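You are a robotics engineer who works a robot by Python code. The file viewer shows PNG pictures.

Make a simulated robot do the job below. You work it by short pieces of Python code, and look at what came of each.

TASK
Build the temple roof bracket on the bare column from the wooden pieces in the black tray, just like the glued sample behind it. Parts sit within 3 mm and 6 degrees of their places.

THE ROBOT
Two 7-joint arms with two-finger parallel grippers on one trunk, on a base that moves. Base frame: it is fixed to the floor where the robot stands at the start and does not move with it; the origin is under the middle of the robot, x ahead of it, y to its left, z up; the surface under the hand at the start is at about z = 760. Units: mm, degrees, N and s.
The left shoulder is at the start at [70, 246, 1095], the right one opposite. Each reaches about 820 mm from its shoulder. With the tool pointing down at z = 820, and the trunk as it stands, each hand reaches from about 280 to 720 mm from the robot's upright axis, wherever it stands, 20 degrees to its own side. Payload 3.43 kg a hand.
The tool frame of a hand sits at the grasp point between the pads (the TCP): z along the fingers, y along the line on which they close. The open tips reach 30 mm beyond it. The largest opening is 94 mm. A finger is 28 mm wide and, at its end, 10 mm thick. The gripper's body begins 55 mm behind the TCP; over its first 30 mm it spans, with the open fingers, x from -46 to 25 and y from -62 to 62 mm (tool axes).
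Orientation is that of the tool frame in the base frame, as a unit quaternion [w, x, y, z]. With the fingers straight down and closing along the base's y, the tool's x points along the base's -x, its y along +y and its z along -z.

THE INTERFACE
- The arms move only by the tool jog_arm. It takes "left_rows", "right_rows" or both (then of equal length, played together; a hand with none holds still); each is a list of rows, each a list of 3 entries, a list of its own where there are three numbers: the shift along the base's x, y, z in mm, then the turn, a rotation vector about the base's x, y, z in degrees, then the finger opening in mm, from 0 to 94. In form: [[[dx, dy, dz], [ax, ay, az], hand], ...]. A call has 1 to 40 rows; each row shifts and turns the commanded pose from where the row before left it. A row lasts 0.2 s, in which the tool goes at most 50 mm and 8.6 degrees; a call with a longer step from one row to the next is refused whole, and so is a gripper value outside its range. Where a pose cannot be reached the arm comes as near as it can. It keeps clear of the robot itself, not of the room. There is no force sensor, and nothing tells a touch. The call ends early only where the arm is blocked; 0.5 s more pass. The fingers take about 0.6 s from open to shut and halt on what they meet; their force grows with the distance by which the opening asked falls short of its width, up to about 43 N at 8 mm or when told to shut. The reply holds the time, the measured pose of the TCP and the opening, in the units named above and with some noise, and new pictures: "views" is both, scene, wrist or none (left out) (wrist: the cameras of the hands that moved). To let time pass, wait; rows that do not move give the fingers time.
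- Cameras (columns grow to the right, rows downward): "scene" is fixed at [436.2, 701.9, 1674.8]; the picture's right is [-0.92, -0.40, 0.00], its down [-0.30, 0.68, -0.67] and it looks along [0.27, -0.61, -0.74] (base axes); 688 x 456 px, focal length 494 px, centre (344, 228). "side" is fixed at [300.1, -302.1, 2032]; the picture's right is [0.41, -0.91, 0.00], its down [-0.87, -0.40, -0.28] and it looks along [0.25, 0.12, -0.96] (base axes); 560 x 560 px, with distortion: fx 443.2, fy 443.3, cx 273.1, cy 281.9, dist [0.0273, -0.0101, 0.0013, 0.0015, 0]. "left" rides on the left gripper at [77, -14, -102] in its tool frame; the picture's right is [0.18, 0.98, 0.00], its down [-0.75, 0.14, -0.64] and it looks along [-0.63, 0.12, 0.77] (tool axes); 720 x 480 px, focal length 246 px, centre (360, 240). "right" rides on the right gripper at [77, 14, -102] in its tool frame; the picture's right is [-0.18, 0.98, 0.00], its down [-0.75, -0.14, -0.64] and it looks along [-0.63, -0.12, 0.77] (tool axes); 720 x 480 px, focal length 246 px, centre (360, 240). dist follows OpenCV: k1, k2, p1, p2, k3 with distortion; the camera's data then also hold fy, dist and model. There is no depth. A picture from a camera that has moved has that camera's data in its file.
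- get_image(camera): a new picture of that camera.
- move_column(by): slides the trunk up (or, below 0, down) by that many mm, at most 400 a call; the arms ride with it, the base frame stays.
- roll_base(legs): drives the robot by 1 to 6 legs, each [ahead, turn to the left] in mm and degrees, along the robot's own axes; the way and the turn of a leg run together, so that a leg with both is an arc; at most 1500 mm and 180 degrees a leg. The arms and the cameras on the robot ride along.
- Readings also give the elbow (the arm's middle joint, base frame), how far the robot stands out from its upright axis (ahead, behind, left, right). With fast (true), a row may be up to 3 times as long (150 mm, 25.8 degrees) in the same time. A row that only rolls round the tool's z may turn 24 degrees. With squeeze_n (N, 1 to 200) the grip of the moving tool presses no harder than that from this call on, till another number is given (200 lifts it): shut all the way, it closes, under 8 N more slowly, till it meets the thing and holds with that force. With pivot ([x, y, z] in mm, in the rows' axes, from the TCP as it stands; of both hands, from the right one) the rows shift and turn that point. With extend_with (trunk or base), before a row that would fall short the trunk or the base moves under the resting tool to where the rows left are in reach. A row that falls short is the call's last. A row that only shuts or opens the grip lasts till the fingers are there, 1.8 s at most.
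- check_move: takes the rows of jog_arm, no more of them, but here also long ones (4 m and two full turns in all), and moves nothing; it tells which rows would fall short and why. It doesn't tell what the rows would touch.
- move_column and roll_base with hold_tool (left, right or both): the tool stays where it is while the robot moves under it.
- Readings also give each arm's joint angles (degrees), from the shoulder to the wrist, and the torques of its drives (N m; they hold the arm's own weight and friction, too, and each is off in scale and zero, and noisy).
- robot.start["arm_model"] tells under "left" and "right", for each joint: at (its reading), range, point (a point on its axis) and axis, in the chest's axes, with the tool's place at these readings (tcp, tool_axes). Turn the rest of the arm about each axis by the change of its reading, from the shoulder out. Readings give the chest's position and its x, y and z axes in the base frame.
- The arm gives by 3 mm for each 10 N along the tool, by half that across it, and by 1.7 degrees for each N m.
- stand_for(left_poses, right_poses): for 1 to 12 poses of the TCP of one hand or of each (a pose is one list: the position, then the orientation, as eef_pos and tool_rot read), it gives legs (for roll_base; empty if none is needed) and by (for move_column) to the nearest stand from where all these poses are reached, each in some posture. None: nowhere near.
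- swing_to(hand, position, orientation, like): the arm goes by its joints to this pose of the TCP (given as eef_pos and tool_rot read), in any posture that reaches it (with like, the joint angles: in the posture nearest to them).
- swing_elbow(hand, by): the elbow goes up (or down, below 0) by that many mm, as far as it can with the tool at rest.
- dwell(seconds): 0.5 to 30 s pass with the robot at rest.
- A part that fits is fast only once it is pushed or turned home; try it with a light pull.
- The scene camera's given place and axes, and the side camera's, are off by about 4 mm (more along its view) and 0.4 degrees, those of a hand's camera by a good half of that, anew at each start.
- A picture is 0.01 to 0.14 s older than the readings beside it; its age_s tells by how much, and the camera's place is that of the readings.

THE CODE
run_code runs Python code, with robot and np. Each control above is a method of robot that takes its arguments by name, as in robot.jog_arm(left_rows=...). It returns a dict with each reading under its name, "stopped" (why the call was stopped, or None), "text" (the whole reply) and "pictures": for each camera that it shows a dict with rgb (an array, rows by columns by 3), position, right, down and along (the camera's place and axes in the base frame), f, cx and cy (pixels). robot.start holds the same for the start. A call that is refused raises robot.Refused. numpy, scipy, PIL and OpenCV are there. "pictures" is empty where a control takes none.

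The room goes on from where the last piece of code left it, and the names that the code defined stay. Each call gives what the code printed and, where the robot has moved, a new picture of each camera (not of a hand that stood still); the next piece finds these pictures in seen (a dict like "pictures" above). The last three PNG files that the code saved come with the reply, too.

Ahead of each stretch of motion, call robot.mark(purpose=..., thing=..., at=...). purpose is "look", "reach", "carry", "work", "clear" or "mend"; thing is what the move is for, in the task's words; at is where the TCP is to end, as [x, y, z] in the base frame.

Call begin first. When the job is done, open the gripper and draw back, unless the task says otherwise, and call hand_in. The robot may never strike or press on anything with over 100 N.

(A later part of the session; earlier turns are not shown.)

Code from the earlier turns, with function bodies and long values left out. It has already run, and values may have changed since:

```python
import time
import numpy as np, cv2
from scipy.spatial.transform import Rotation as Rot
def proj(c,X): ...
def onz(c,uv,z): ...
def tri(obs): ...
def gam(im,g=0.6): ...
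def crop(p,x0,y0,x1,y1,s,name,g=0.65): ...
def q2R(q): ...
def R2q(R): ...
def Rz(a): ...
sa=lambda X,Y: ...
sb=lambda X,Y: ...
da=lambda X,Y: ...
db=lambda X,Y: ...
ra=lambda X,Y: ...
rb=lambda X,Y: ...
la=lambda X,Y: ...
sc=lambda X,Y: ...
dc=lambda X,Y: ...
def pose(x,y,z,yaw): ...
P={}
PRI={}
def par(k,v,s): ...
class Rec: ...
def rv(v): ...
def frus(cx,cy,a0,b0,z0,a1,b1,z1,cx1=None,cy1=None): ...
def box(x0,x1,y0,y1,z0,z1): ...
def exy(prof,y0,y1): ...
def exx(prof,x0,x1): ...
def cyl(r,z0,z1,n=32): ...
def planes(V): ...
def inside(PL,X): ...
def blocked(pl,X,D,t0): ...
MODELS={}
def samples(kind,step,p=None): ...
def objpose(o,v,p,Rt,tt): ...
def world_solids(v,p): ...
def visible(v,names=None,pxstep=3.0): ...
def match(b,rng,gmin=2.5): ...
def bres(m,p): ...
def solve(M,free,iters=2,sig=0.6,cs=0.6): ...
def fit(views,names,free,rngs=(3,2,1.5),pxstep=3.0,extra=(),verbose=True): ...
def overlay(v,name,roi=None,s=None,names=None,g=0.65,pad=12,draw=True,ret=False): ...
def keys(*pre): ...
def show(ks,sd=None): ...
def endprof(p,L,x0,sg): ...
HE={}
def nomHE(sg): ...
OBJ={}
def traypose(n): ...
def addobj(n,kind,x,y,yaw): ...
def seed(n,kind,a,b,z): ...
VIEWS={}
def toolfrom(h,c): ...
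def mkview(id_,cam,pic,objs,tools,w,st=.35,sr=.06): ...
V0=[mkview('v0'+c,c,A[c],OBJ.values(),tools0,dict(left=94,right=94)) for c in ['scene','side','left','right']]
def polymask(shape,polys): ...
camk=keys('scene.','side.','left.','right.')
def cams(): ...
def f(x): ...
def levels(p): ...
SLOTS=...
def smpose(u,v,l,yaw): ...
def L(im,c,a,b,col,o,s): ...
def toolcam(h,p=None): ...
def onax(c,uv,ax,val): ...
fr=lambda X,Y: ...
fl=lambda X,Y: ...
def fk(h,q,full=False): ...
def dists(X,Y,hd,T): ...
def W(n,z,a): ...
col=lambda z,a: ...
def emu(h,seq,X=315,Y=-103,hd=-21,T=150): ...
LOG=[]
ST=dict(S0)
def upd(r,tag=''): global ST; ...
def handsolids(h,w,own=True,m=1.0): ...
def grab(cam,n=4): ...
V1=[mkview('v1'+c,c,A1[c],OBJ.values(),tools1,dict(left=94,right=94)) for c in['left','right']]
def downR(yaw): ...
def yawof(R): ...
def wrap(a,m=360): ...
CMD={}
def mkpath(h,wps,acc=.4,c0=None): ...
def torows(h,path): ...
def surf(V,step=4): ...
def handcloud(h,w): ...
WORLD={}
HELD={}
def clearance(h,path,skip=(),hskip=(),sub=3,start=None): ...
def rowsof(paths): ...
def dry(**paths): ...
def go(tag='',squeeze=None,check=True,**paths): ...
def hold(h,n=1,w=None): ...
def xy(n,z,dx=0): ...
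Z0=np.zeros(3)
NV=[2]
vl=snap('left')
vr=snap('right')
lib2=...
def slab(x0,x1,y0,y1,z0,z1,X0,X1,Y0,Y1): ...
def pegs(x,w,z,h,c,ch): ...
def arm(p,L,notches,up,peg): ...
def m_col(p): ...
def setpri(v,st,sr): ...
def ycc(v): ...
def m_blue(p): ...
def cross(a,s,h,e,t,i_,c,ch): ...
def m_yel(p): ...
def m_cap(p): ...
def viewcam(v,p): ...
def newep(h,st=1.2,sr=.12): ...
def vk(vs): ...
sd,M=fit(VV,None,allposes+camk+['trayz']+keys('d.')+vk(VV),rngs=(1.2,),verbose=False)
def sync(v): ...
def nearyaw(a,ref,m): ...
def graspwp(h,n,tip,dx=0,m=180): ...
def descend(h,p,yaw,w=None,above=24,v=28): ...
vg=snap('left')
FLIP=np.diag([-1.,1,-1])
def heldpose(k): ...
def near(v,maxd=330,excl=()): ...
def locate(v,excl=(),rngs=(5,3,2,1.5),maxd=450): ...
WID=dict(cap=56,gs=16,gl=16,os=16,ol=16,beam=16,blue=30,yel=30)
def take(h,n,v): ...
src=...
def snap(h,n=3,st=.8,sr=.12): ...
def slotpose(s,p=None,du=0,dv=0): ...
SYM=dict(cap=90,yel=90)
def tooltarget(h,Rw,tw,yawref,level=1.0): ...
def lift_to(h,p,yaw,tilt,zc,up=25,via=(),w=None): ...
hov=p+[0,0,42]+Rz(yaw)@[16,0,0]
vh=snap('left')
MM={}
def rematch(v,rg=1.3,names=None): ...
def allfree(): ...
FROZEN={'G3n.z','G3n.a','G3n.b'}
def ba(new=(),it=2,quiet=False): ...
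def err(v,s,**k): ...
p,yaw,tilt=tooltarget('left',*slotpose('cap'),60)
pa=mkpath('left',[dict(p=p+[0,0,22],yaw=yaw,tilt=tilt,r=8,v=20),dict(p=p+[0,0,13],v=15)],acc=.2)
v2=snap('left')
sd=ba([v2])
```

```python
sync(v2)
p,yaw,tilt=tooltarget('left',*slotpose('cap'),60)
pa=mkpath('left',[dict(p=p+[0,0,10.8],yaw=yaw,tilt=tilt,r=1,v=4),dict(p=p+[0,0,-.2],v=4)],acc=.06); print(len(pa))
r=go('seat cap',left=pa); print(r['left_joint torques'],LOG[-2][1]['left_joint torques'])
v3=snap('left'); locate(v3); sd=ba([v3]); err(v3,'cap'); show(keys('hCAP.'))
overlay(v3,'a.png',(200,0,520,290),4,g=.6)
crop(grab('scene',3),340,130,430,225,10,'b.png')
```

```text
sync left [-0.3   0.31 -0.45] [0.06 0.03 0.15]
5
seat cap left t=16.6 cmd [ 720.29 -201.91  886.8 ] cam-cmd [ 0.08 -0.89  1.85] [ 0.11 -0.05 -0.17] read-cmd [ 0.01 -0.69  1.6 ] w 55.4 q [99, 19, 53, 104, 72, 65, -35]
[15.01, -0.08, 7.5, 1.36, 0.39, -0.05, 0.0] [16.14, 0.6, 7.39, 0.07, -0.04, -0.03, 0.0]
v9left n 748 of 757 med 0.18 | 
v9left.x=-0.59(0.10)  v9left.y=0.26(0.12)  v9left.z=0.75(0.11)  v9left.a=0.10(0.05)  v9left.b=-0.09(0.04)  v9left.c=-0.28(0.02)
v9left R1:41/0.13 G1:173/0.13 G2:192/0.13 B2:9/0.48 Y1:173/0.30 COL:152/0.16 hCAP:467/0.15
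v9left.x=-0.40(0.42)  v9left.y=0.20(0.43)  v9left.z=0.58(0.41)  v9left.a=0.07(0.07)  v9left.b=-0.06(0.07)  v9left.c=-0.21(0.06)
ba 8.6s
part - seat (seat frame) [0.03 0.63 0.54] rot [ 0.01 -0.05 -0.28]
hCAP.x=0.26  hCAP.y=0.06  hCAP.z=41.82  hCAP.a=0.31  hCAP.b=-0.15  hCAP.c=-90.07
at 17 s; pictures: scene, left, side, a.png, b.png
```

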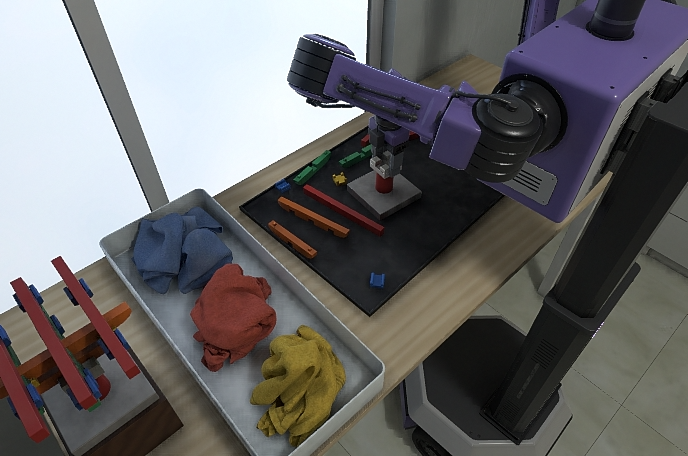

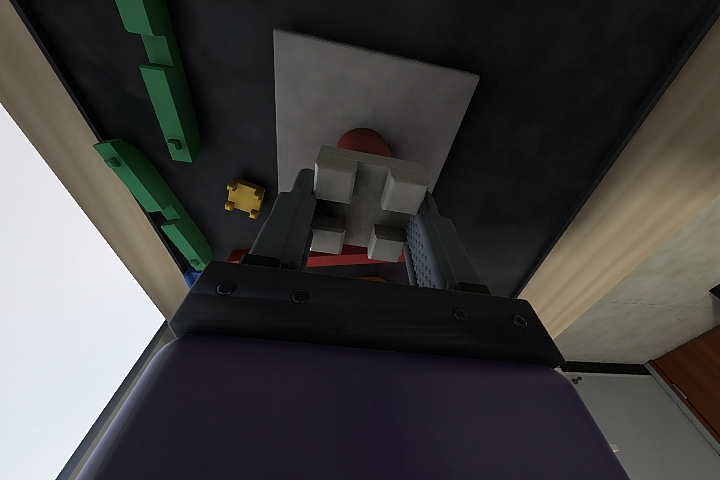

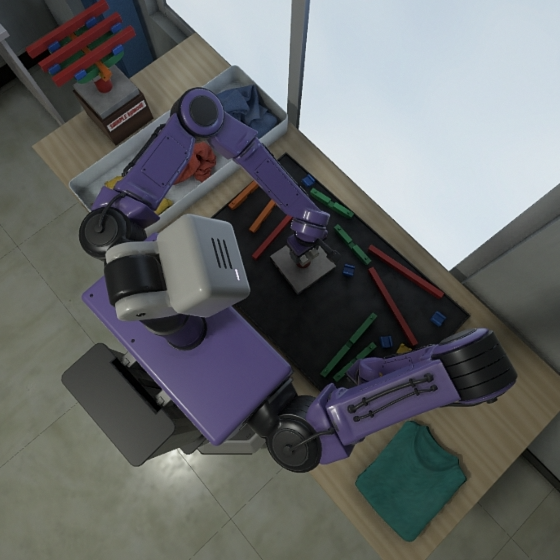

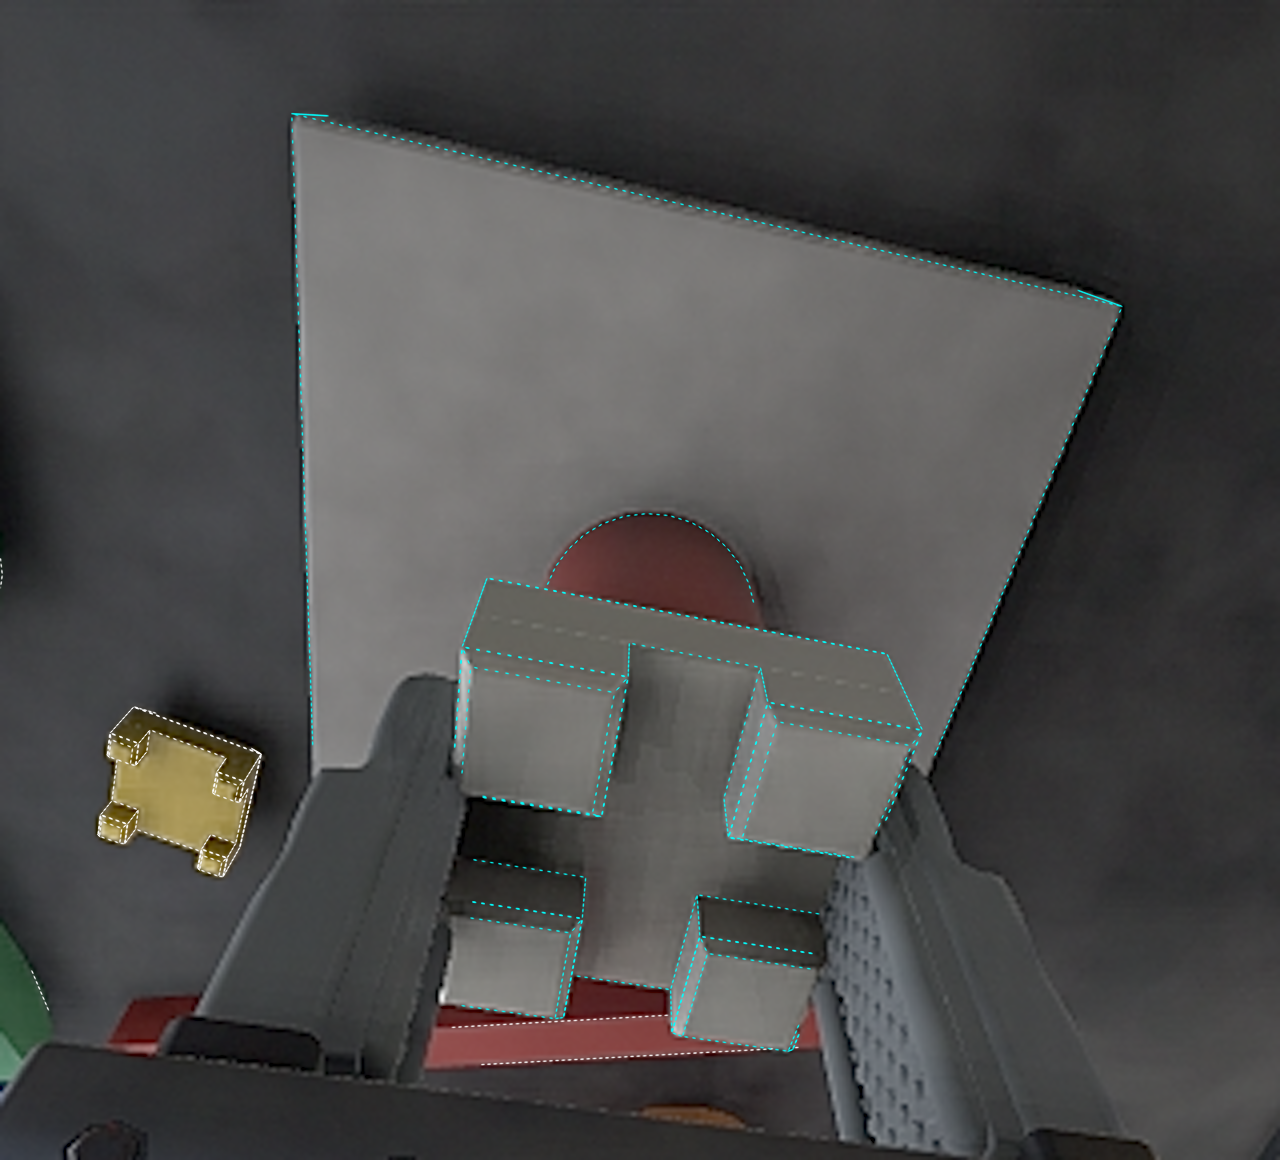

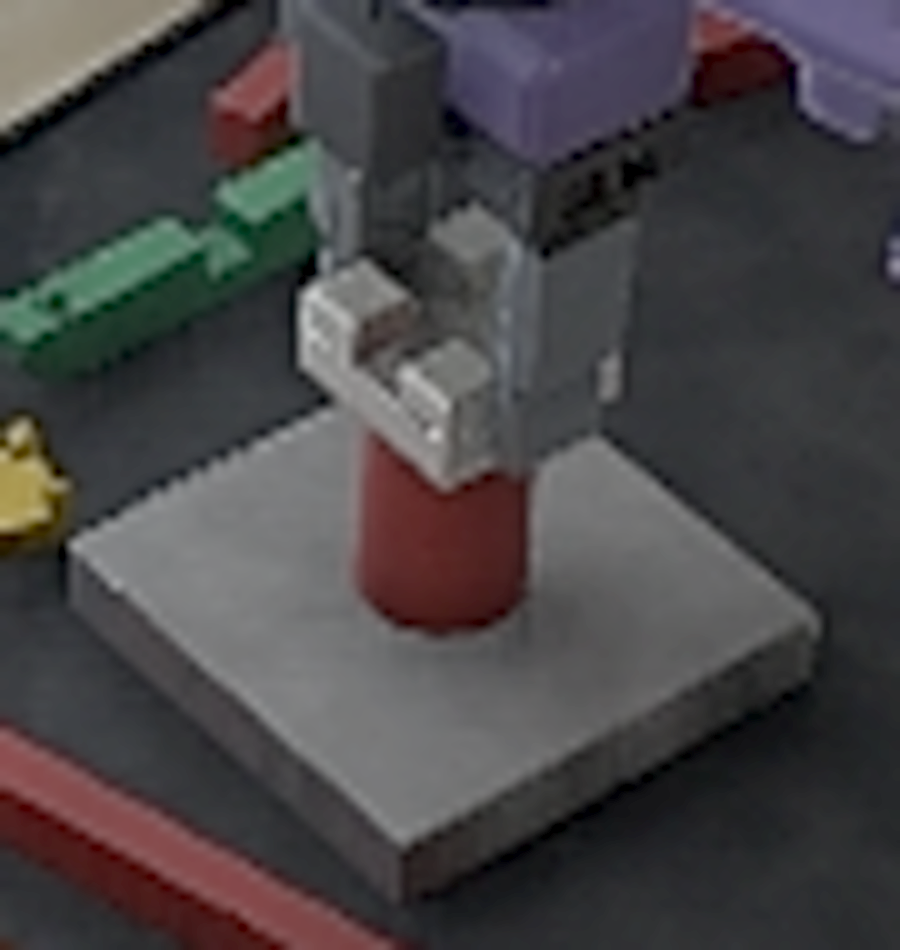

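```python
def placedpose(k,s):
    def f(p):
        R,t=slotpose(s,p); return R@rv([p[k+'.a'],p[k+'.b'],0])@Rz(p[k+'.c']),t+R@np.array([p[k+'.x'],p[k+'.y'],p[k+'.z']])
    return f
def put(h,s,e=None):
    H=HELD[h]; HELD[h]=None; k='@'+s
    for a,sg in zip('xyzabc',(.8,.8,.15,.15,.15,1.2)): par(k+'.'+a,0,sg)
    if e is not None:
        P[k+'.x'],P[k+'.y']=e[0][:2]; P[k+'.c']=e[1][2]
        if H['kind'] in('beam','gs','gl'): PRI[k+'.x']=(e[0][0],.8)
    WORLD[k]=dict(name=k,kind=H['kind'],pose=placedpose(k,s)); return k
e=err(v3,'cap')
robot.mark(purpose='clear',thing='grey cap block',at=CMD['left']['p'].round().tolist())
r=go('open',left=hold('left',1,70))
k=put('left','cap',e); PRI[k+'.z']=(0,1)
v4=snap('left'); locate(v4,excl=[k]); fit([v4],[k],keys(k+'.'),rngs=(3,2)); sd=ba([v4]); show(keys(k+'.'),sd)
c,Rt,tt=viewcam(v4,P); R,t=WORLD[k]['pose'](P); print('in tool frame now',Rt.T@(t-tt),'hand moved',tt-viewcam(v3,P)[2])
overlay(v4,'a.png',(290,110,450,280),7,g=.6)
```

```text
part - seat (seat frame) [0.03 0.63 0.54] rot [ 0.01 -0.05 -0.28]
open left t=17.2 cmd [ 720.29 -201.91  886.8 ] cam-cmd [-1.52 -2.06  0.  ] [ 0.12 -0.14 -0.11] read-cmd [-1.79 -0.29  0.1 ] w 69.6 q [99, 19, 53, 104, 72, 65, -34]
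v10left n 682 of 690 med 0.16 | 
v10left.x=-2.17(0.10)  v10left.y=0.55(0.11)  v10left.z=0.19(0.10)  v10left.a=0.06(0.05)  v10left.b=-0.15(0.04)  v10left.c=-0.26(0.02)
v10left n 573 of 576 med 0.16 | 
v10left R1:53/0.11 G1:174/0.12 G2:195/0.14 B2:10/0.32 Y1:92/0.27 COL:152/0.15 @cap:568/0.15
v10left.x=-1.65(0.38)  v10left.y=0.40(0.38)  v10left.z=0.20(0.37)  v10left.a=0.06(0.06)  v10left.b=-0.10(0.06)  v10left.c=-0.20(0.06)
ba 8.2s
@cap.x=0.13(0.18)  @cap.y=0.05(0.14)  @cap.z=-0.45(0.30)  @cap.a=0.02(0.12)  @cap.b=0.06(0.11)  @cap.c=-0.07(0.08)
in tool frame now [-0.45 -2.14 42.5 ] hand moved [-1.7   0.3  -0.35]
at 17 s; pictures: scene, left, side, a.png
```

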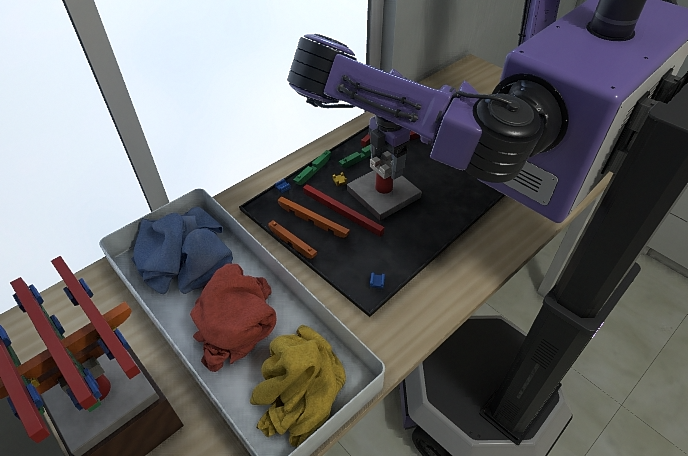

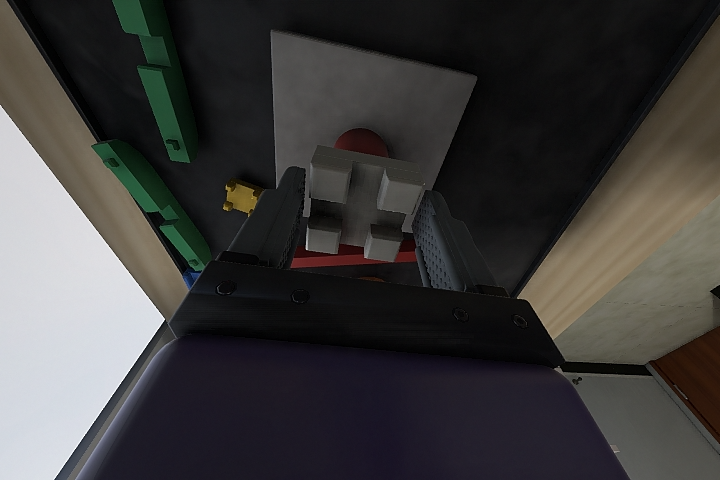

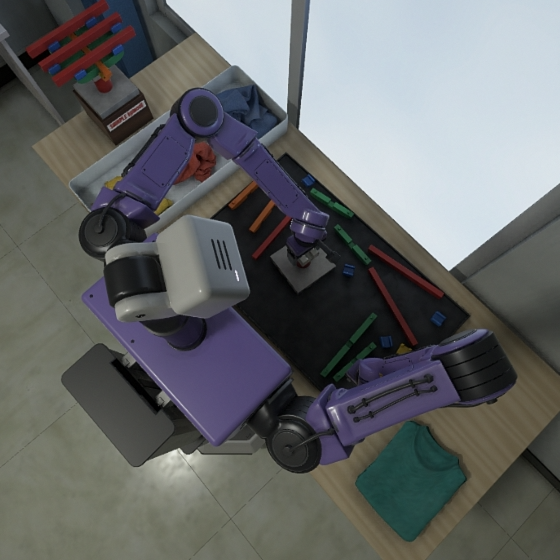

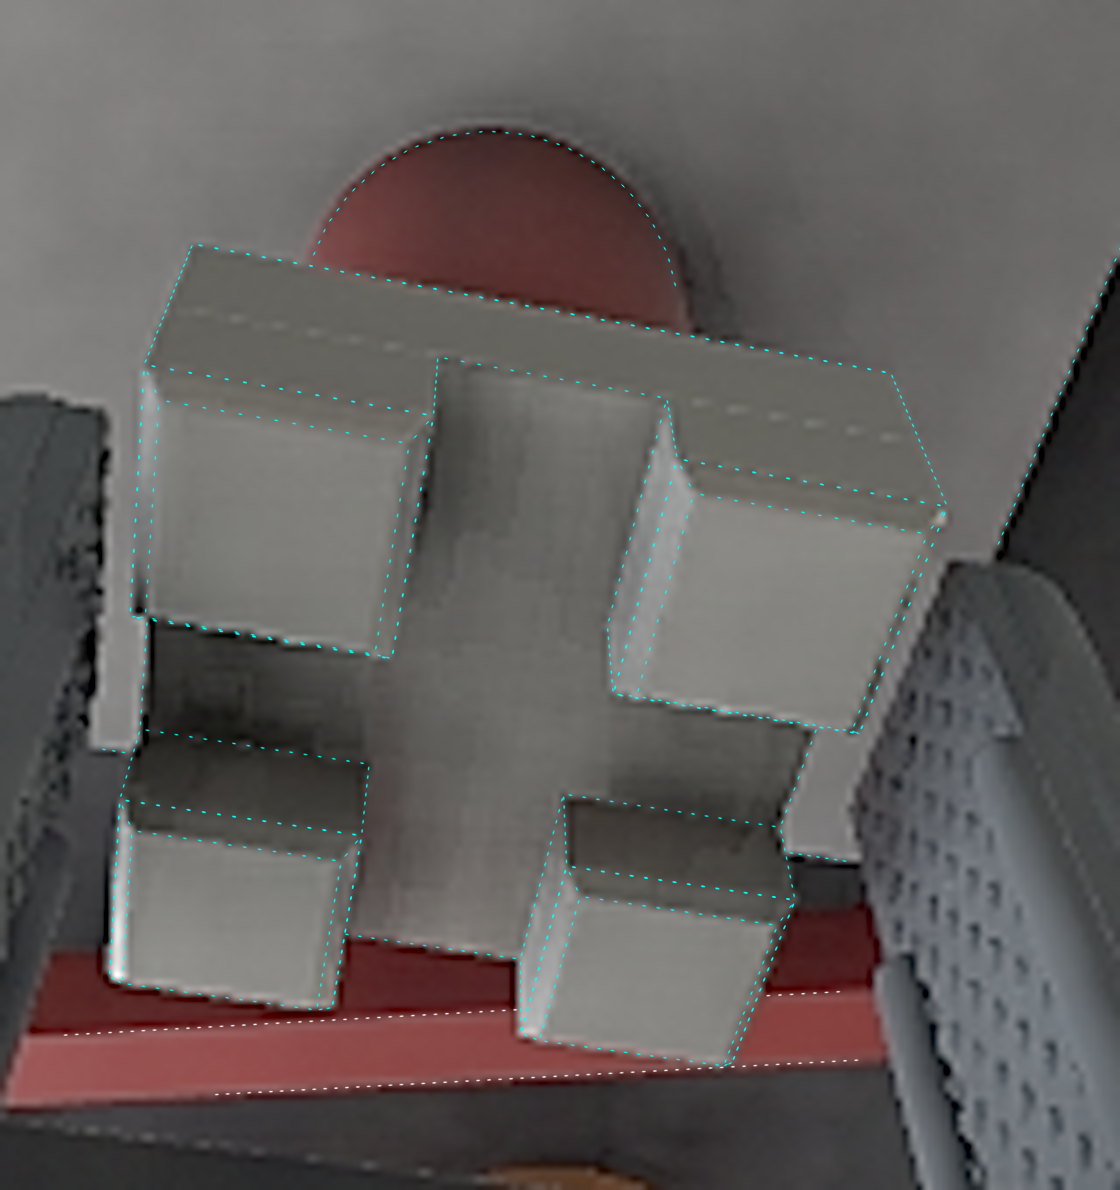

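```python
for tag,r,_ in LOG:
    print(tag,r['time_s'],r['chest position'],r['chest axes'][2],r['chest axes'][0],r['left_eef_pos'],r['right_eef_pos'],r['left_joint angles'],r['left_joint torques'])
for v in (vl,vg,vh,v2,v3,v4):
    c,Rt,tt=viewcam(v,P); print(v['id'],v['time'],tt,np.degrees(Rot.from_matrix(Rt@downR(yawof(Rt)).T).as_rotvec()),round(yawof(Rt),2))
```

```text
2.2 [0.8, 0.5, 1243.9] [-0.0001, 0.0, 1.0] [1.0, 0.0, 0.0001] [355.6, 51.8, 1252.4] [421.9, -329.7, 1186.5] [141.8, 30.3, 73.1, 112.5, 102.4, 103.6, -138.8] [12.19, 1.09, 6.38, -4.71, 0.07, 0.17, -0.07]
 5.3 [306.7, -99.2, 1244.4] [-0.0024, 0.001, 1.0] [0.9352, -0.354, 0.0026] [657.1, -175.1, 1254.2] [584.6, -555.3, 1190.2] [142.0, 30.3, 73.2, 112.4, 102.5, 103.7, -138.8] [12.21, 1.17, 6.1, -4.36, -0.05, -0.03, 0.01]
reach cap 9.0 [310.4, -99.8, 1244.3] [0.0001, 0.0, 1.0] [0.935, -0.3546, -0.0001] [603.7, -20.9, 860.4] [457.1, -472.4, 855.3] [100.4, 45.5, 33.4, 140.3, 35.3, 64.0, 0.6] [10.64, -0.21, 4.2, 3.43, -0.01, 0.03, -0.06]
grip cap 11.8 [310.3, -99.9, 1244.3] [0.0, -0.0001, 1.0] [0.935, -0.3546, -0.0001] [601.6, -17.6, 807.1] [457.1, -472.4, 855.3] [90.3, 41.4, 33.4, 132.5, 28.2, 61.0, 5.8] [11.46, 0.11, 3.82, 3.95, 0.11, 0.1, -0.05]
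carry cap 14.2 [310.2, -98.9, 1244.9] [0.0001, 0.0002, 1.0] [0.935, -0.3545, 0.0] [730.0, -192.3, 931.8] [457.1, -472.2, 855.4] [104.2, 23.4, 54.7, 107.8, 75.7, 68.2, -38.4] [15.92, -0.08, 7.61, -0.52, 0.04, 0.11, -0.04]
lower cap 15.5 [310.2, -99.2, 1244.9] [0.0001, -0.0001, 1.0] [0.935, -0.3546, -0.0002] [719.5, -201.9, 900.6] [457.2, -472.4, 855.3] [99.9, 19.7, 54.0, 104.8, 73.4, 65.8, -35.0] [16.14, 0.6, 7.39, 0.07, -0.04, -0.03, 0.0]
seat cap 16.6 [311.1, -99.5, 1244.0] [0.0007, -0.0002, 1.0] [0.9351, -0.3545, -0.0008] [720.3, -202.6, 888.4] [457.6, -472.5, 855.1] [98.6, 19.0, 53.3, 103.9, 72.4, 64.7, -34.6] [15.01, -0.08, 7.5, 1.36, 0.39, -0.05, 0.0]
open 17.2 [309.2, -99.7, 1243.9] [0.0, -0.0001, 1.0] [0.935, -0.3547, 0.0] [718.5, -202.2, 886.9] [457.0, -472.5, 855.3] [98.6, 19.0, 53.2, 104.1, 72.2, 64.6, -34.3] [16.56, 0.36, 7.75, -0.12, 0.11, 0.14, -0.06]
v3left 9.0 [604.6  -19.05 859.51] [-0.27  0.29 -0.  ] 74.0
v6left 11.8 [601.86 -16.78 806.35] [-0.05 -0.18 -0.  ] 74.0
v7left 14.2 [ 729.71 -189.88  930.12] [-0.37 -0.09 -0.  ] 60.39
v8left 15.5 [ 720.39 -201.52  899.09] [-0.29 -0.05  0.  ] 60.45
v9left 16.6 [ 720.35 -201.81  887.35] [-0.25 -0.19 -0.  ] 59.97
v10left 17.2 [ 718.65 -201.51  887.  ] [-0.25 -0.25  0.  ] 59.94
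at 17 s; pictures: none, as the robot has not moved
```

```python
def relpose(v,ref):
    c,Rt,tt=viewcam(v,P); c2,R2,t2=viewcam(ref,P); print('moved',tt-t2,np.degrees(Rot.from_matrix(Rt@R2.T).as_rotvec()))
r=upd(robot.dwell(seconds=1.0),'dwell'); print(r['time_s'],r['left_eef_pos'],r['left_joint angles'],r['left_joint torques'],r['chest axes'][2])
v5=snap('left'); locate(v5); locate(v4); relpose(v5,v4)
```

```text
18.2 [719.0, -202.2, 887.1] [98.6, 19.0, 53.3, 104.0, 72.2, 64.6, -34.4] [16.33, 0.39, 7.29, 0.29, 0.0, 0.01, 0.01] [0.0001, -0.0001, 1.0]
v11left n 1248 of 1268 med 0.16 | 
v11left.x=-1.18(0.03)  v11left.y=0.38(0.04)  v11left.z=0.40(0.07)  v11left.a=0.06(0.02)  v11left.b=-0.06(0.02)  v11left.c=-0.16(0.02)
v10left n 1258 of 1268 med 0.15 | 
v10left.x=-1.65(0.03)  v10left.y=0.40(0.04)  v10left.z=0.20(0.07)  v10left.a=0.06(0.02)  v10left.b=-0.10(0.02)  v10left.c=-0.21(0.02)
moved [ 0.48 -0.01  0.2 ] [-0.    0.04  0.05]
at 18 s; pictures: scene, side
```

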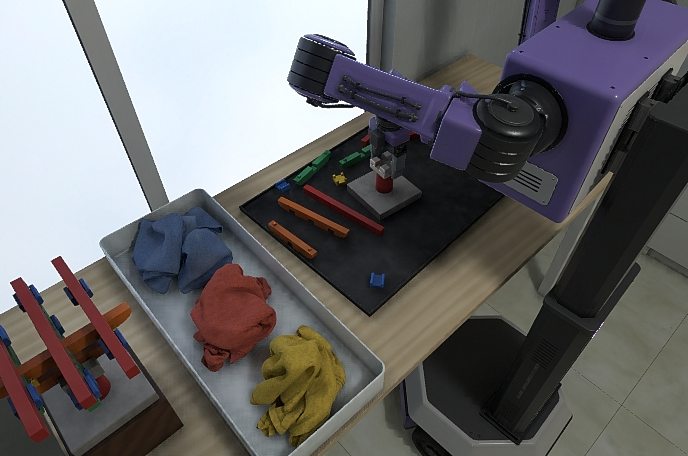

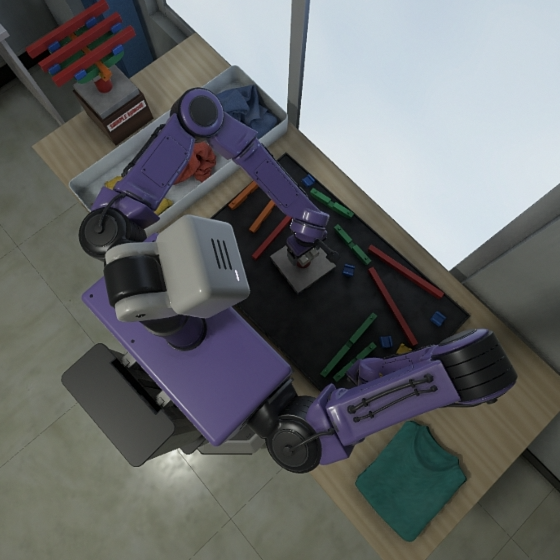

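```python
PRI['@cap.z']=(0,.3)
sync(v5); sync(vr)
pL,yL=graspwp('left','OS',14.5); yL=P['OS.yaw']+180; pL=xy('OS',P['trayz']+44.5,-26)
pl=mkpath('left',[dict(p=CMD['left']['p']+[0,0,50],r=22,v=30,tilt=Z0),dict(p=[790,-60,945],yaw=110,w=45,r=80),dict(p=pL+[0,0,42],yaw=yL,w=32)])
pR,yR=graspwp('right','G3n',14.5)
pr=mkpath('right',[dict(p=pR+[0,0,36],yaw=yR,w=29,tilt=Z0)],acc=.2)
print(clearance('left',pl),clearance('right',pr))
robot.mark(purpose='reach',thing='short orange arm (left hand) and short green arm (right hand)',at=pR.round().tolist())
r=go('reach',left=pl,right=pr)
vl=snap('left'); vr=snap('right'); locate(vl,excl=['OS']); locate(vr,excl=['G3n'])
overlay(vl,'a.png',(100,0,620,330),2,g=.55); overlay(vr,'b.png',(200,0,560,300),3,g=.55)
```

```text
sync left [-1.18  0.38  0.4 ] [ 0.06 -0.06 -0.16]
sync right [ 3.42  0.2  -0.97] [0.16 0.35 0.03]
[(3.8, 0, 'hand', '@cap'), (15.1, 0, 'hand', 'COL')] []
reach left t=22.2 cmd [837.74  54.5  851.41] cam-cmd [-0.39 -1.15  1.28] [ 0.02 -0.09  0.22] read-cmd [ 0.66 -0.3   3.49] w 32.7 q [99, 62, 44, 105, 68, 62, 29]
reach right t=22.2 cmd [ 510.8  -448.19  845.41] cam-cmd [-0.87 -1.46 -1.47] [-0.09 -0.15  0.03] read-cmd [-1.5  -3.51  0.49] w 29.0 q [121, 10, 1, 130, 31, 13, -40]
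v12left n 628 of 636 med 0.16 | 
v12left.x=-0.11(0.19)  v12left.y=-0.78(0.08)  v12left.z=0.72(0.27)  v12left.a=-0.19(0.06)  v12left.b=-0.24(0.04)  v12left.c=0.36(0.03)
v13right n 1144 of 1207 med 0.26 | 
v13right.x=-0.48(0.05)  v13right.y=-2.71(0.06)  v13right.z=-1.56(0.04)  v13right.a=-0.18(0.04)  v13right.b=-0.18(0.03)  v13right.c=0.04(0.01)
at 22 s; pictures: scene, right, left, side, a.png, b.png
```

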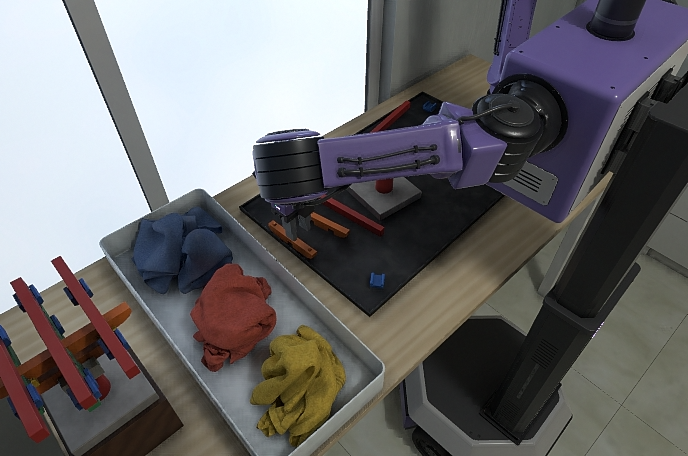

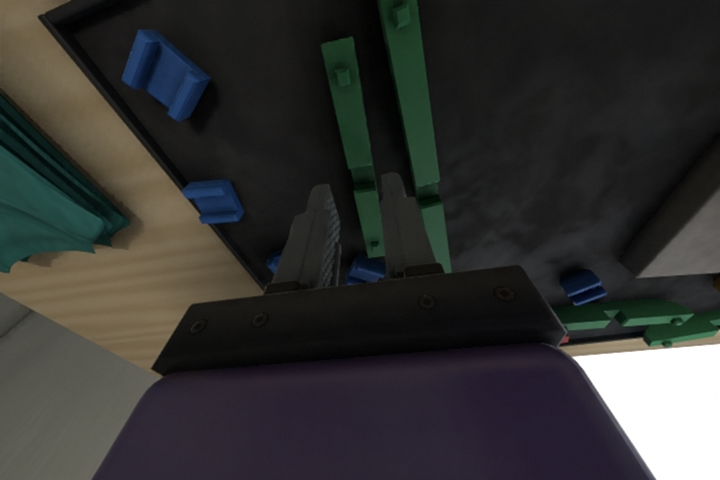

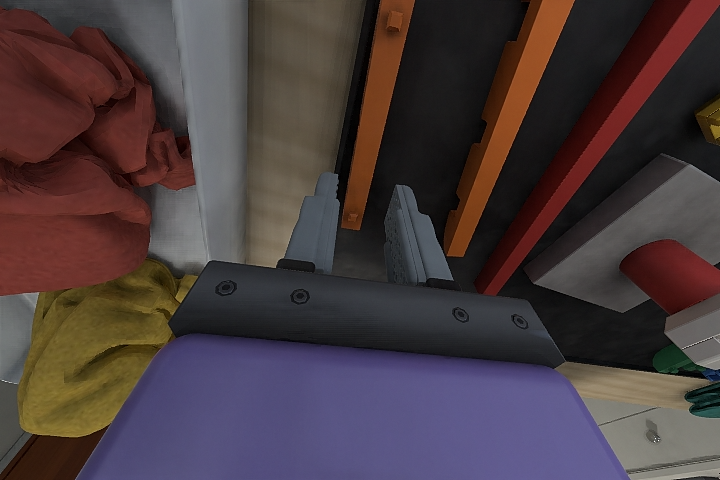

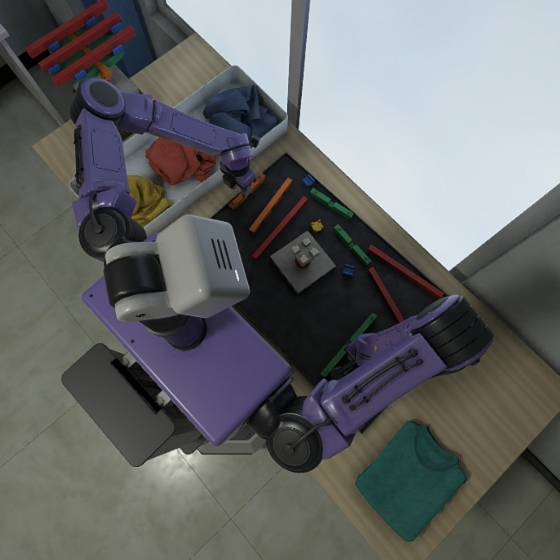

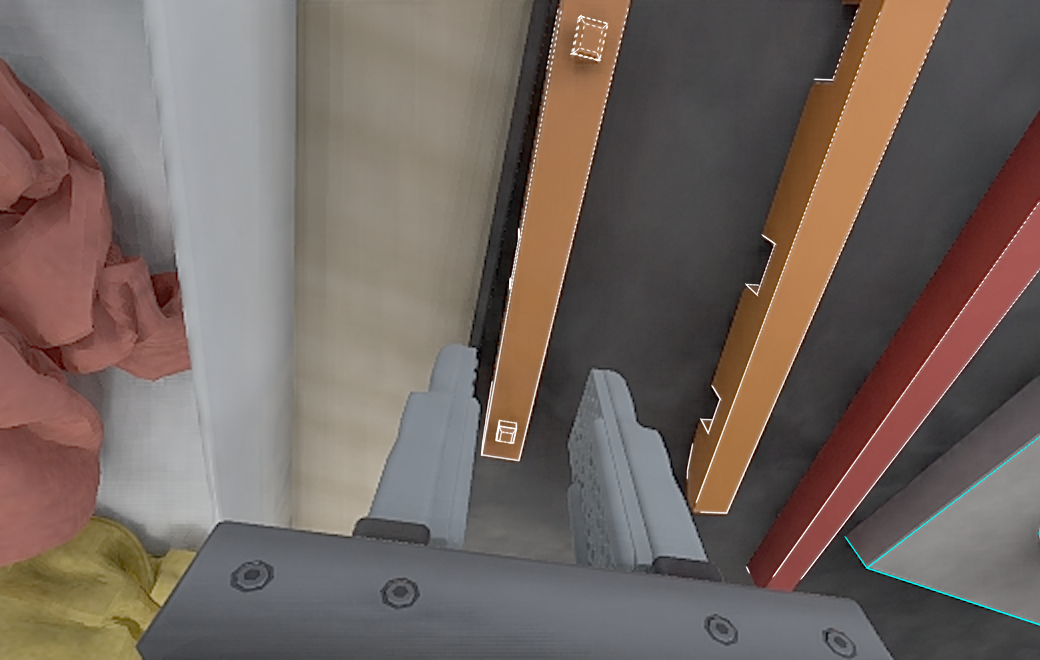

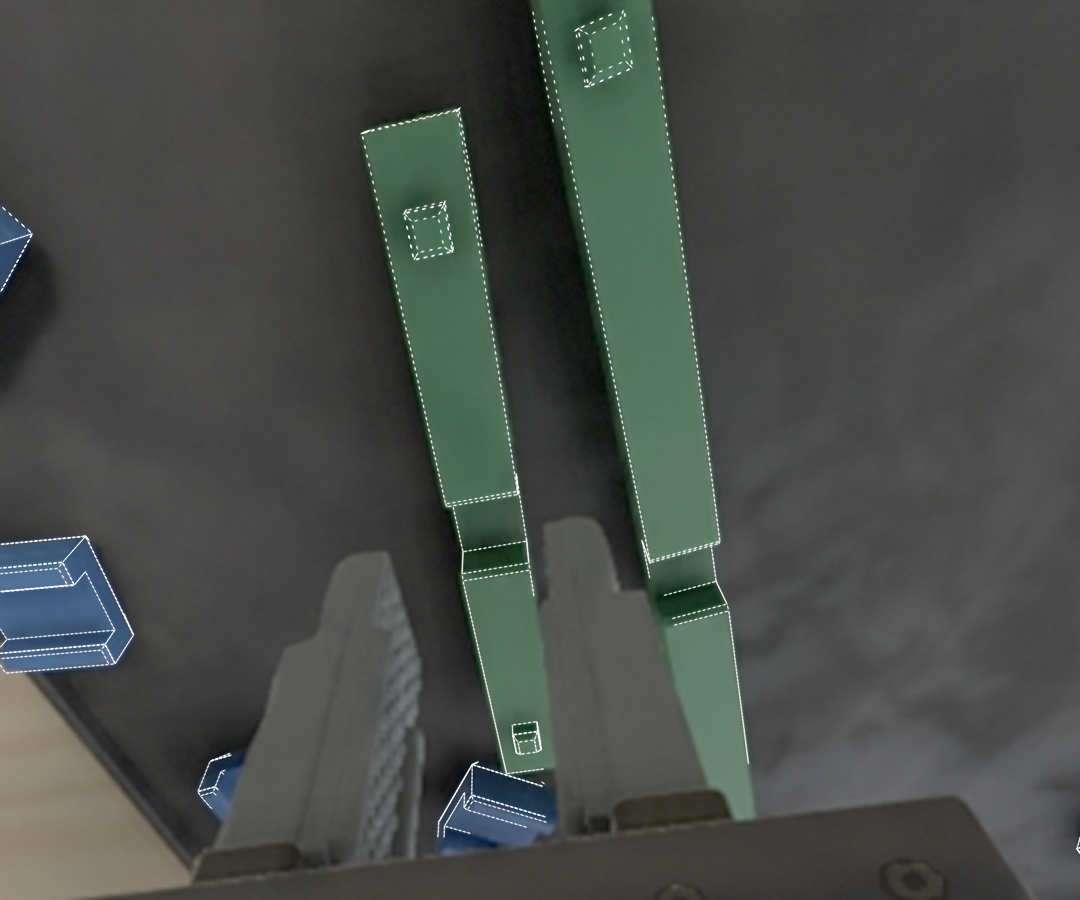

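```python
def m_tray(p):
    a=p['d.ta']/2;b=p['d.tb']/2;t=p['d.tt'];h=p['d.tz']
    return [box(-a,-a+t,-b,b,-4,h),box(a-t,a,-b,b,-4,h),box(-a+t,a-t,-b,-b+t,-4,h),box(-a+t,a-t,b-t,b,-4,h)]
MODELS['tray']=m_tray
for k,v,s in[('ta',460,5),('tb',752,5),('tt',4,1.5),('tz',6,3)]: par('d.'+k,v,s)
addobj('TRAY','tray',693,-273,-21.4)
TV=[dict(v,objs=v['objs']+[OBJ['TRAY']]) for v in(V0[0],V0[1],V0[3],V1[0],VIEWS['v3left'],VIEWS['v4right'],vl,vr)]
sd,_=fit(TV,['TRAY'],keys('TRAY.','d.ta','d.tb','d.tt','d.tz'),rngs=(4,3,2,1.5),pxstep=8); show(keys('TRAY.','d.ta','d.tb','d.tt','d.tz'),sd)
overlay(TV[-1],'a.png',(30,0,330,300),4,g=.5)
overlay(TV[-2],'b.png',(290,0,440,240),4,g=.5)
sd=ba([vl,vr]); show(keys('@cap.','OS.','G3n.','left.','right.'),sd)
sync(vl); sync(vr)
pR,yR=graspwp('right','G3n',14.5); pL,yL=graspwp('left','OS',14.5,26)
pr=descend('right',pR,yR,above=18); pl=descend('left',pL,yL,above=18)
WORLD['TRAY']=OBJ['TRAY']; print(clearance('left',pl),clearance('right',pr)); del WORLD['TRAY']
```

```text
v0scene n 208 of 213 med 0.31 | v0side n 180 of 185 med 0.54 | v0right n 146 of 153 med 0.25 | v1left n 140 of 141 med 0.26 | v3left n 85 of 85 med 0.11 | v4right n 89 of 89 med 0.18 | v12left n 88 of 88 med 0.38 | v13right n 73 of 86 med 0.36 | 
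d.ta=459.86(0.47)  d.tb=753.48(0.18)  d.tt=4.62(0.06)  d.tz=7.95(0.15)  TRAY.x=693.58(0.21)  TRAY.y=-272.58(0.12)  TRAY.yaw=-21.31(0.01)
v12left OS:245/0.19 OL:204/0.12 R1:172/0.03 GL:42/0.17 B8:21/0.31 Y1:55/0.12 COL:137/0.11 G3n:26/0.33 @cap:59/0.24
v12left.x=0.69(0.62)  v12left.y=-0.20(0.56)  v12left.z=1.13(0.36)  v12left.a=0.00(0.06)  v12left.b=-0.11(0.06)  v12left.c=0.23(0.05)
v13right G1:64/0.22 G2:101/0.25 GL:182/0.12 B3:121/0.32 B5:83/0.23 B6:27/0.22 B7:220/0.18 B8:330/0.25 COL:64/0.20 G3n:252/0.25
v13right.x=-0.51(0.58)  v13right.y=-1.67(0.51)  v13right.z=-0.75(0.61)  v13right.a=-0.10(0.08)  v13right.b=-0.14(0.08)  v13right.c=0.04(0.08)
ba 12.9s
left.x=0.08(0.50)  left.y=-2.18(0.30)  left.z=-0.59(0.31)  left.a=-0.08(0.05)  left.b=0.02(0.07)  left.c=-0.11(0.09)  right.x=-0.06(0.89)  right.y=0.60(0.36)  right.z=3.56(0.73)  right.a=-0.34(0.09)  right.b=-0.02(0.09)  right.c=-0.11(0.10)  OS.x=862.09(0.50)  OS.y=46.92(0.56)  OS.yaw=-18.40(0.11)  G3n.x=510.71(0.69)  G3n.y=-447.73(0.48)  G3n.yaw=-25.78(0.11)  G3n.z=-0.55  G3n.a=-0.26  G3n.b=0.12  @cap.x=-0.13(0.12)  @cap.y=0.05(0.10)  @cap.z=-0.06(0.16)  @cap.a=0.02(0.11)  @cap.b=0.10(0.11)  @cap.c=-0.06(0.08)
sync left [ 0.69 -0.2   1.13] [ 0.   -0.11  0.23]
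sync right [-0.51 -1.67 -0.75] [-0.1  -0.14  0.04]
[(8.5, 4, 'hand', 'TRAY'), (9.3, 4, 'hand', 'OS')] [(6.5, 2, 'hand', 'GL'), (7.6, 2, 'hand', 'G3n')]
at 22 s; pictures: a.png, b.png
```

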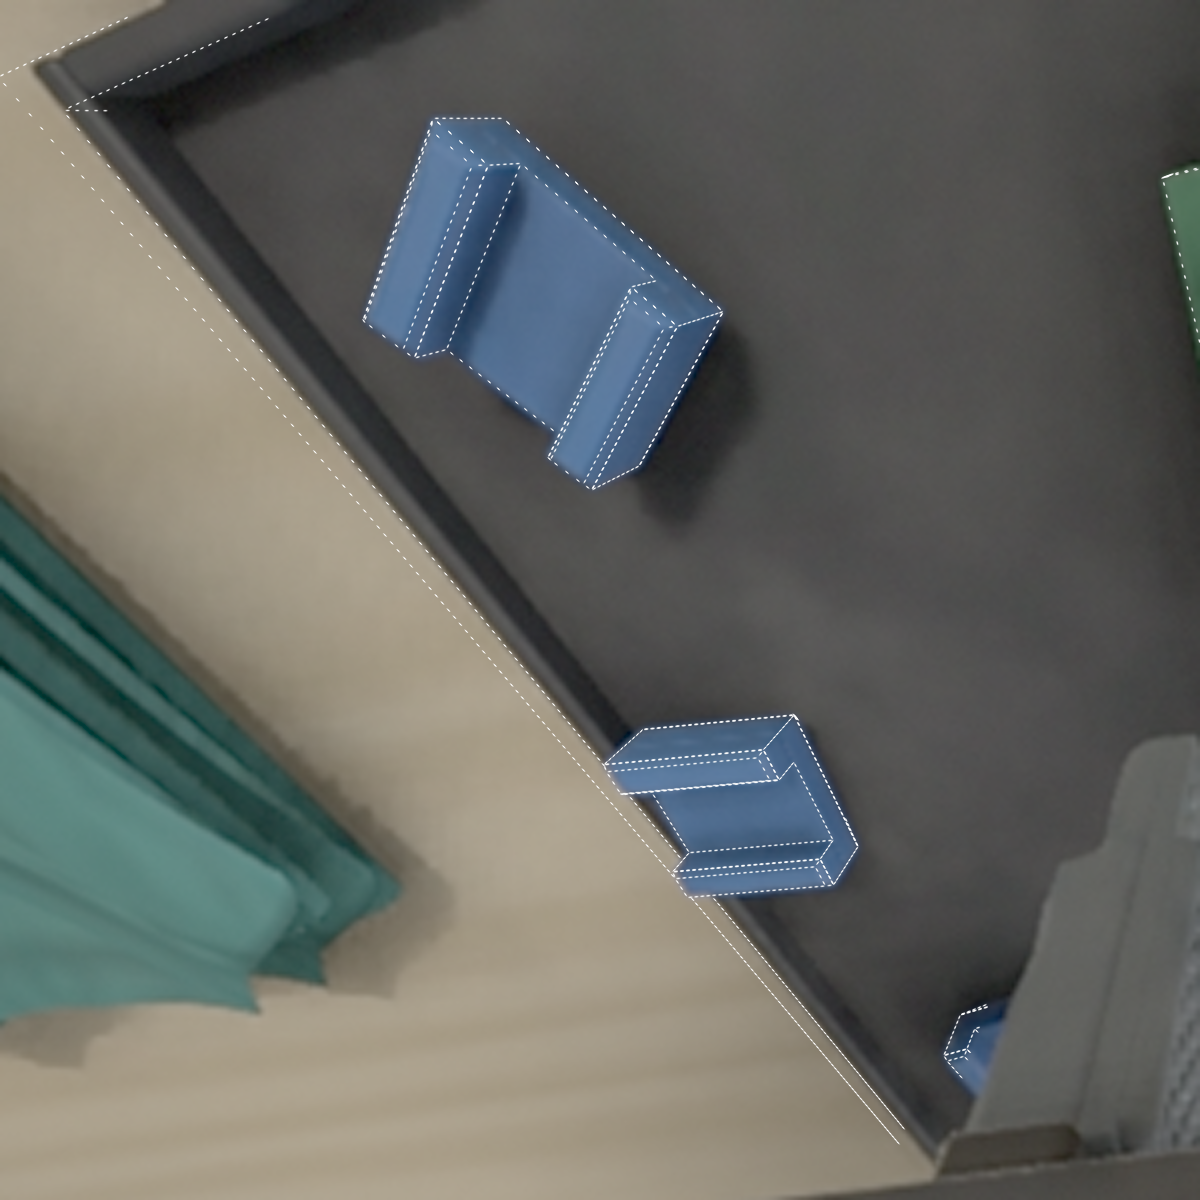

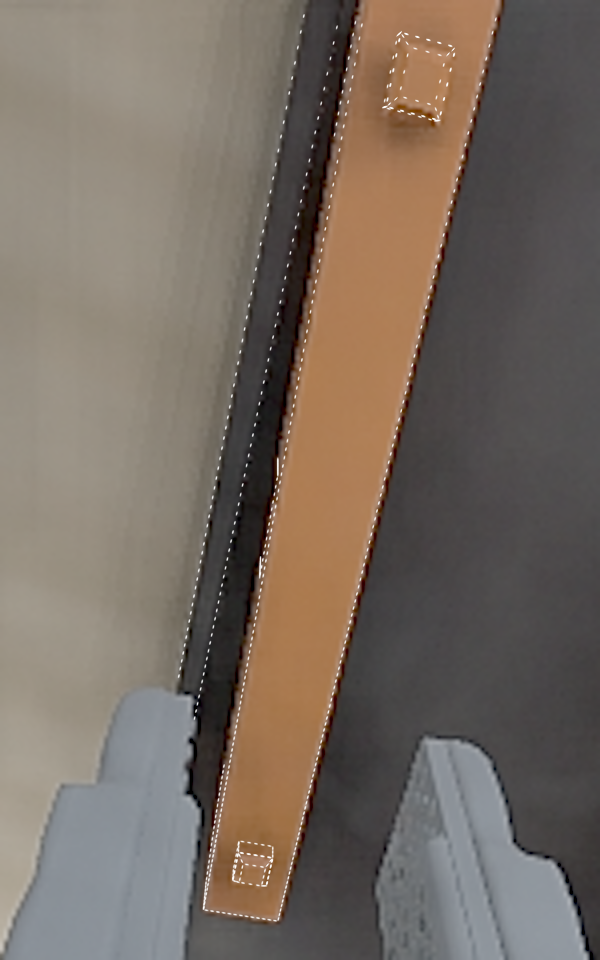

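```python
_bres=bres
def bres(m,p):
    return m['fn'](p) if 'fn' in m else _bres(m,p)
par('d.padoff',1.3,.5); par('d.tipz',30,.4); par('d.tipx',14,.3)
def tipblock(h,w,a,b):
    def fn(p):
        X=np.array([[p['d.tipx'],s*(w/2+p['d.padoff']),p['d.tipz']] for s in(-1,1)])
        return (proj(toolcam(h,p),X)-np.array([a,b])).ravel()
    return dict(fn=fn,I=np.zeros(4),w=np.ones(4)*2,o=dict(name='tip'),v=V0[0])
TIPS=[tipblock('right',94,(277.0,193.3),(440.9,164.4)),tipblock('left',94,(283.7,164.7),(445.3,193.1)),tipblock('right',29,(329,184.3),(381.7,174)),tipblock('left',32.3,(338.3,174),(395.5,184.5))]
for m in TIPS: print(bres(m,P))
MM['v0scene']+=TIPS
PRI['right.y']=(0,2); PRI['left.y']=(0,2); FROZEN|=set(keys('d.ta','d.tb','d.tt','d.tz'))
sd=ba([],1); show(keys('left.','right.','d.tip','d.pad')+['trayz'],sd)
for m in TIPS: print(bres(m,P))
def sync(v):
    h=v['cam']; c,Rt,tt=viewcam(v,P); old=CMD[h]
    assert v['time']==ST['time_s'] or v.get('still')
    CMD[h]=dict(p=tt.copy(),R=Rt.copy(),yaw=old['yaw']+wrap(yawof(Rt)-old['yaw']),w=old['w'])
    print('sync',h,tt-old['p'],np.degrees(Rot.from_matrix(Rt@old['R'].T).as_rotvec()))
sync(vl); sync(vr)
pR,yR=graspwp('right','G3n',14.5); pL,yL=graspwp('left','OS',14.5,26)
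pr=descend('right',pR,yR,above=18); pl=descend('left',pL,yL,above=18)
N=max(len(pr),len(pl)); pr+=[pr[-1]]*(N+1-len(pr)); pl+=[pl[-1]]*(N+1-len(pl))
robot.mark(purpose='reach',thing='short green arm and short orange arm',at=pR.round().tolist())
r=go('grip',squeeze=22,left=pl+[dict(pl[-1],w=0)],right=pr+[dict(pr[-1],w=0)])
gl_=snap('left'); gr_=snap('right'); take('left','OS',gl_); take('right','G3n',gr_)
overlay(gl_,'a.png',(280,0,460,290),4,g=.55); overlay(gr_,'b.png',(260,0,460,290),4,g=.5)
```

```text
[-1.77  0.29  1.24  0.87]
[-0.69 -0.88  0.12 -0.86]
[-0.63  0.27  1.2   1.32]
[-0.58 -0.61  0.82 -0.86]
ba 5.0s
left.x=0.34(0.31)  left.y=-2.22(0.19)  left.z=-0.48(0.28)  left.a=-0.08(0.05)  left.b=0.00(0.07)  left.c=-0.11(0.07)  right.x=-0.21(0.39)  right.y=0.49(0.27)  right.z=2.98(0.54)  right.a=-0.32(0.09)  right.b=-0.01(0.09)  right.c=-0.04(0.08)  d.padoff=0.97(0.12)  d.tipz=29.86(0.34)  d.tipx=13.93(0.25)  trayz=764.55(0.40)
[-1.06 -0.14  0.47  0.45]
[-0.01 -0.02 -0.33 -0.26]
[ 0.02 -0.23  0.59  0.96]
[ 0.05  0.23  0.34 -0.24]
sync left [-0.15 -0.25  0.18] [-0.01  0.01 -0.01]
sync right [-0.12 -0.03 -0.5 ] [-0.04  0.03  0.03]
grip left t=24.7 cmd [837.5   54.9  809.05] cam-cmd [-0.71 -1.12 -2.39] [ 0.06 -0.11 -0.27] read-cmd [ 0.   -1.4   0.75] w 14.9 q [92, 57, 45, 99, 68, 55, 32]
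grip right t=24.7 cmd [ 510.66 -447.87  809.05] cam-cmd [-0.53 -0.87  1.83] [-0.22 -0.09 -0.32] read-cmd [ 0.44 -1.23  1.95] w 15.4 q [114, 12, 3, 125, 30, 17, -43]
v14left n 504 of 504 med 0.12 | 
v14left.x=-0.03(0.12)  v14left.y=-0.38(0.09)  v14left.z=-2.00(0.20)  v14left.a=0.04(0.05)  v14left.b=-0.10(0.03)  v14left.c=-0.44(0.03)
as it lay, in tool frame [25.85 -0.52 42.54] yaw 0.4354813540606699
v14left n 145 of 146 med 0.18 | 
hOS.x=26.04(0.13)  hOS.y=-0.18(0.10)  hOS.z=42.73(0.22)  hOS.a=-0.24(0.23)  hOS.b=-0.23(0.23)  hOS.c=-179.80(0.07)
v15right n 1171 of 1223 med 0.28 | 
v15right.x=0.20(0.03)  v15right.y=-0.10(0.03)  v15right.z=0.63(0.03)  v15right.a=-0.19(0.04)  v15right.b=-0.10(0.03)  v15right.c=-0.31(0.01)
as it lay, in tool frame [ 0.37  0.1  45.13] yaw 0.30584054482304524
v15right n 177 of 196 med 0.18 | 
hG3n.x=0.35(0.11)  hG3n.y=-0.39(0.12)  hG3n.z=45.04(0.19)  hG3n.a=0.03(0.25)  hG3n.b=0.30(0.20)  hG3n.c=0.08(0.07)
at 25 s; pictures: scene, right, left, side, a.png, b.png
```

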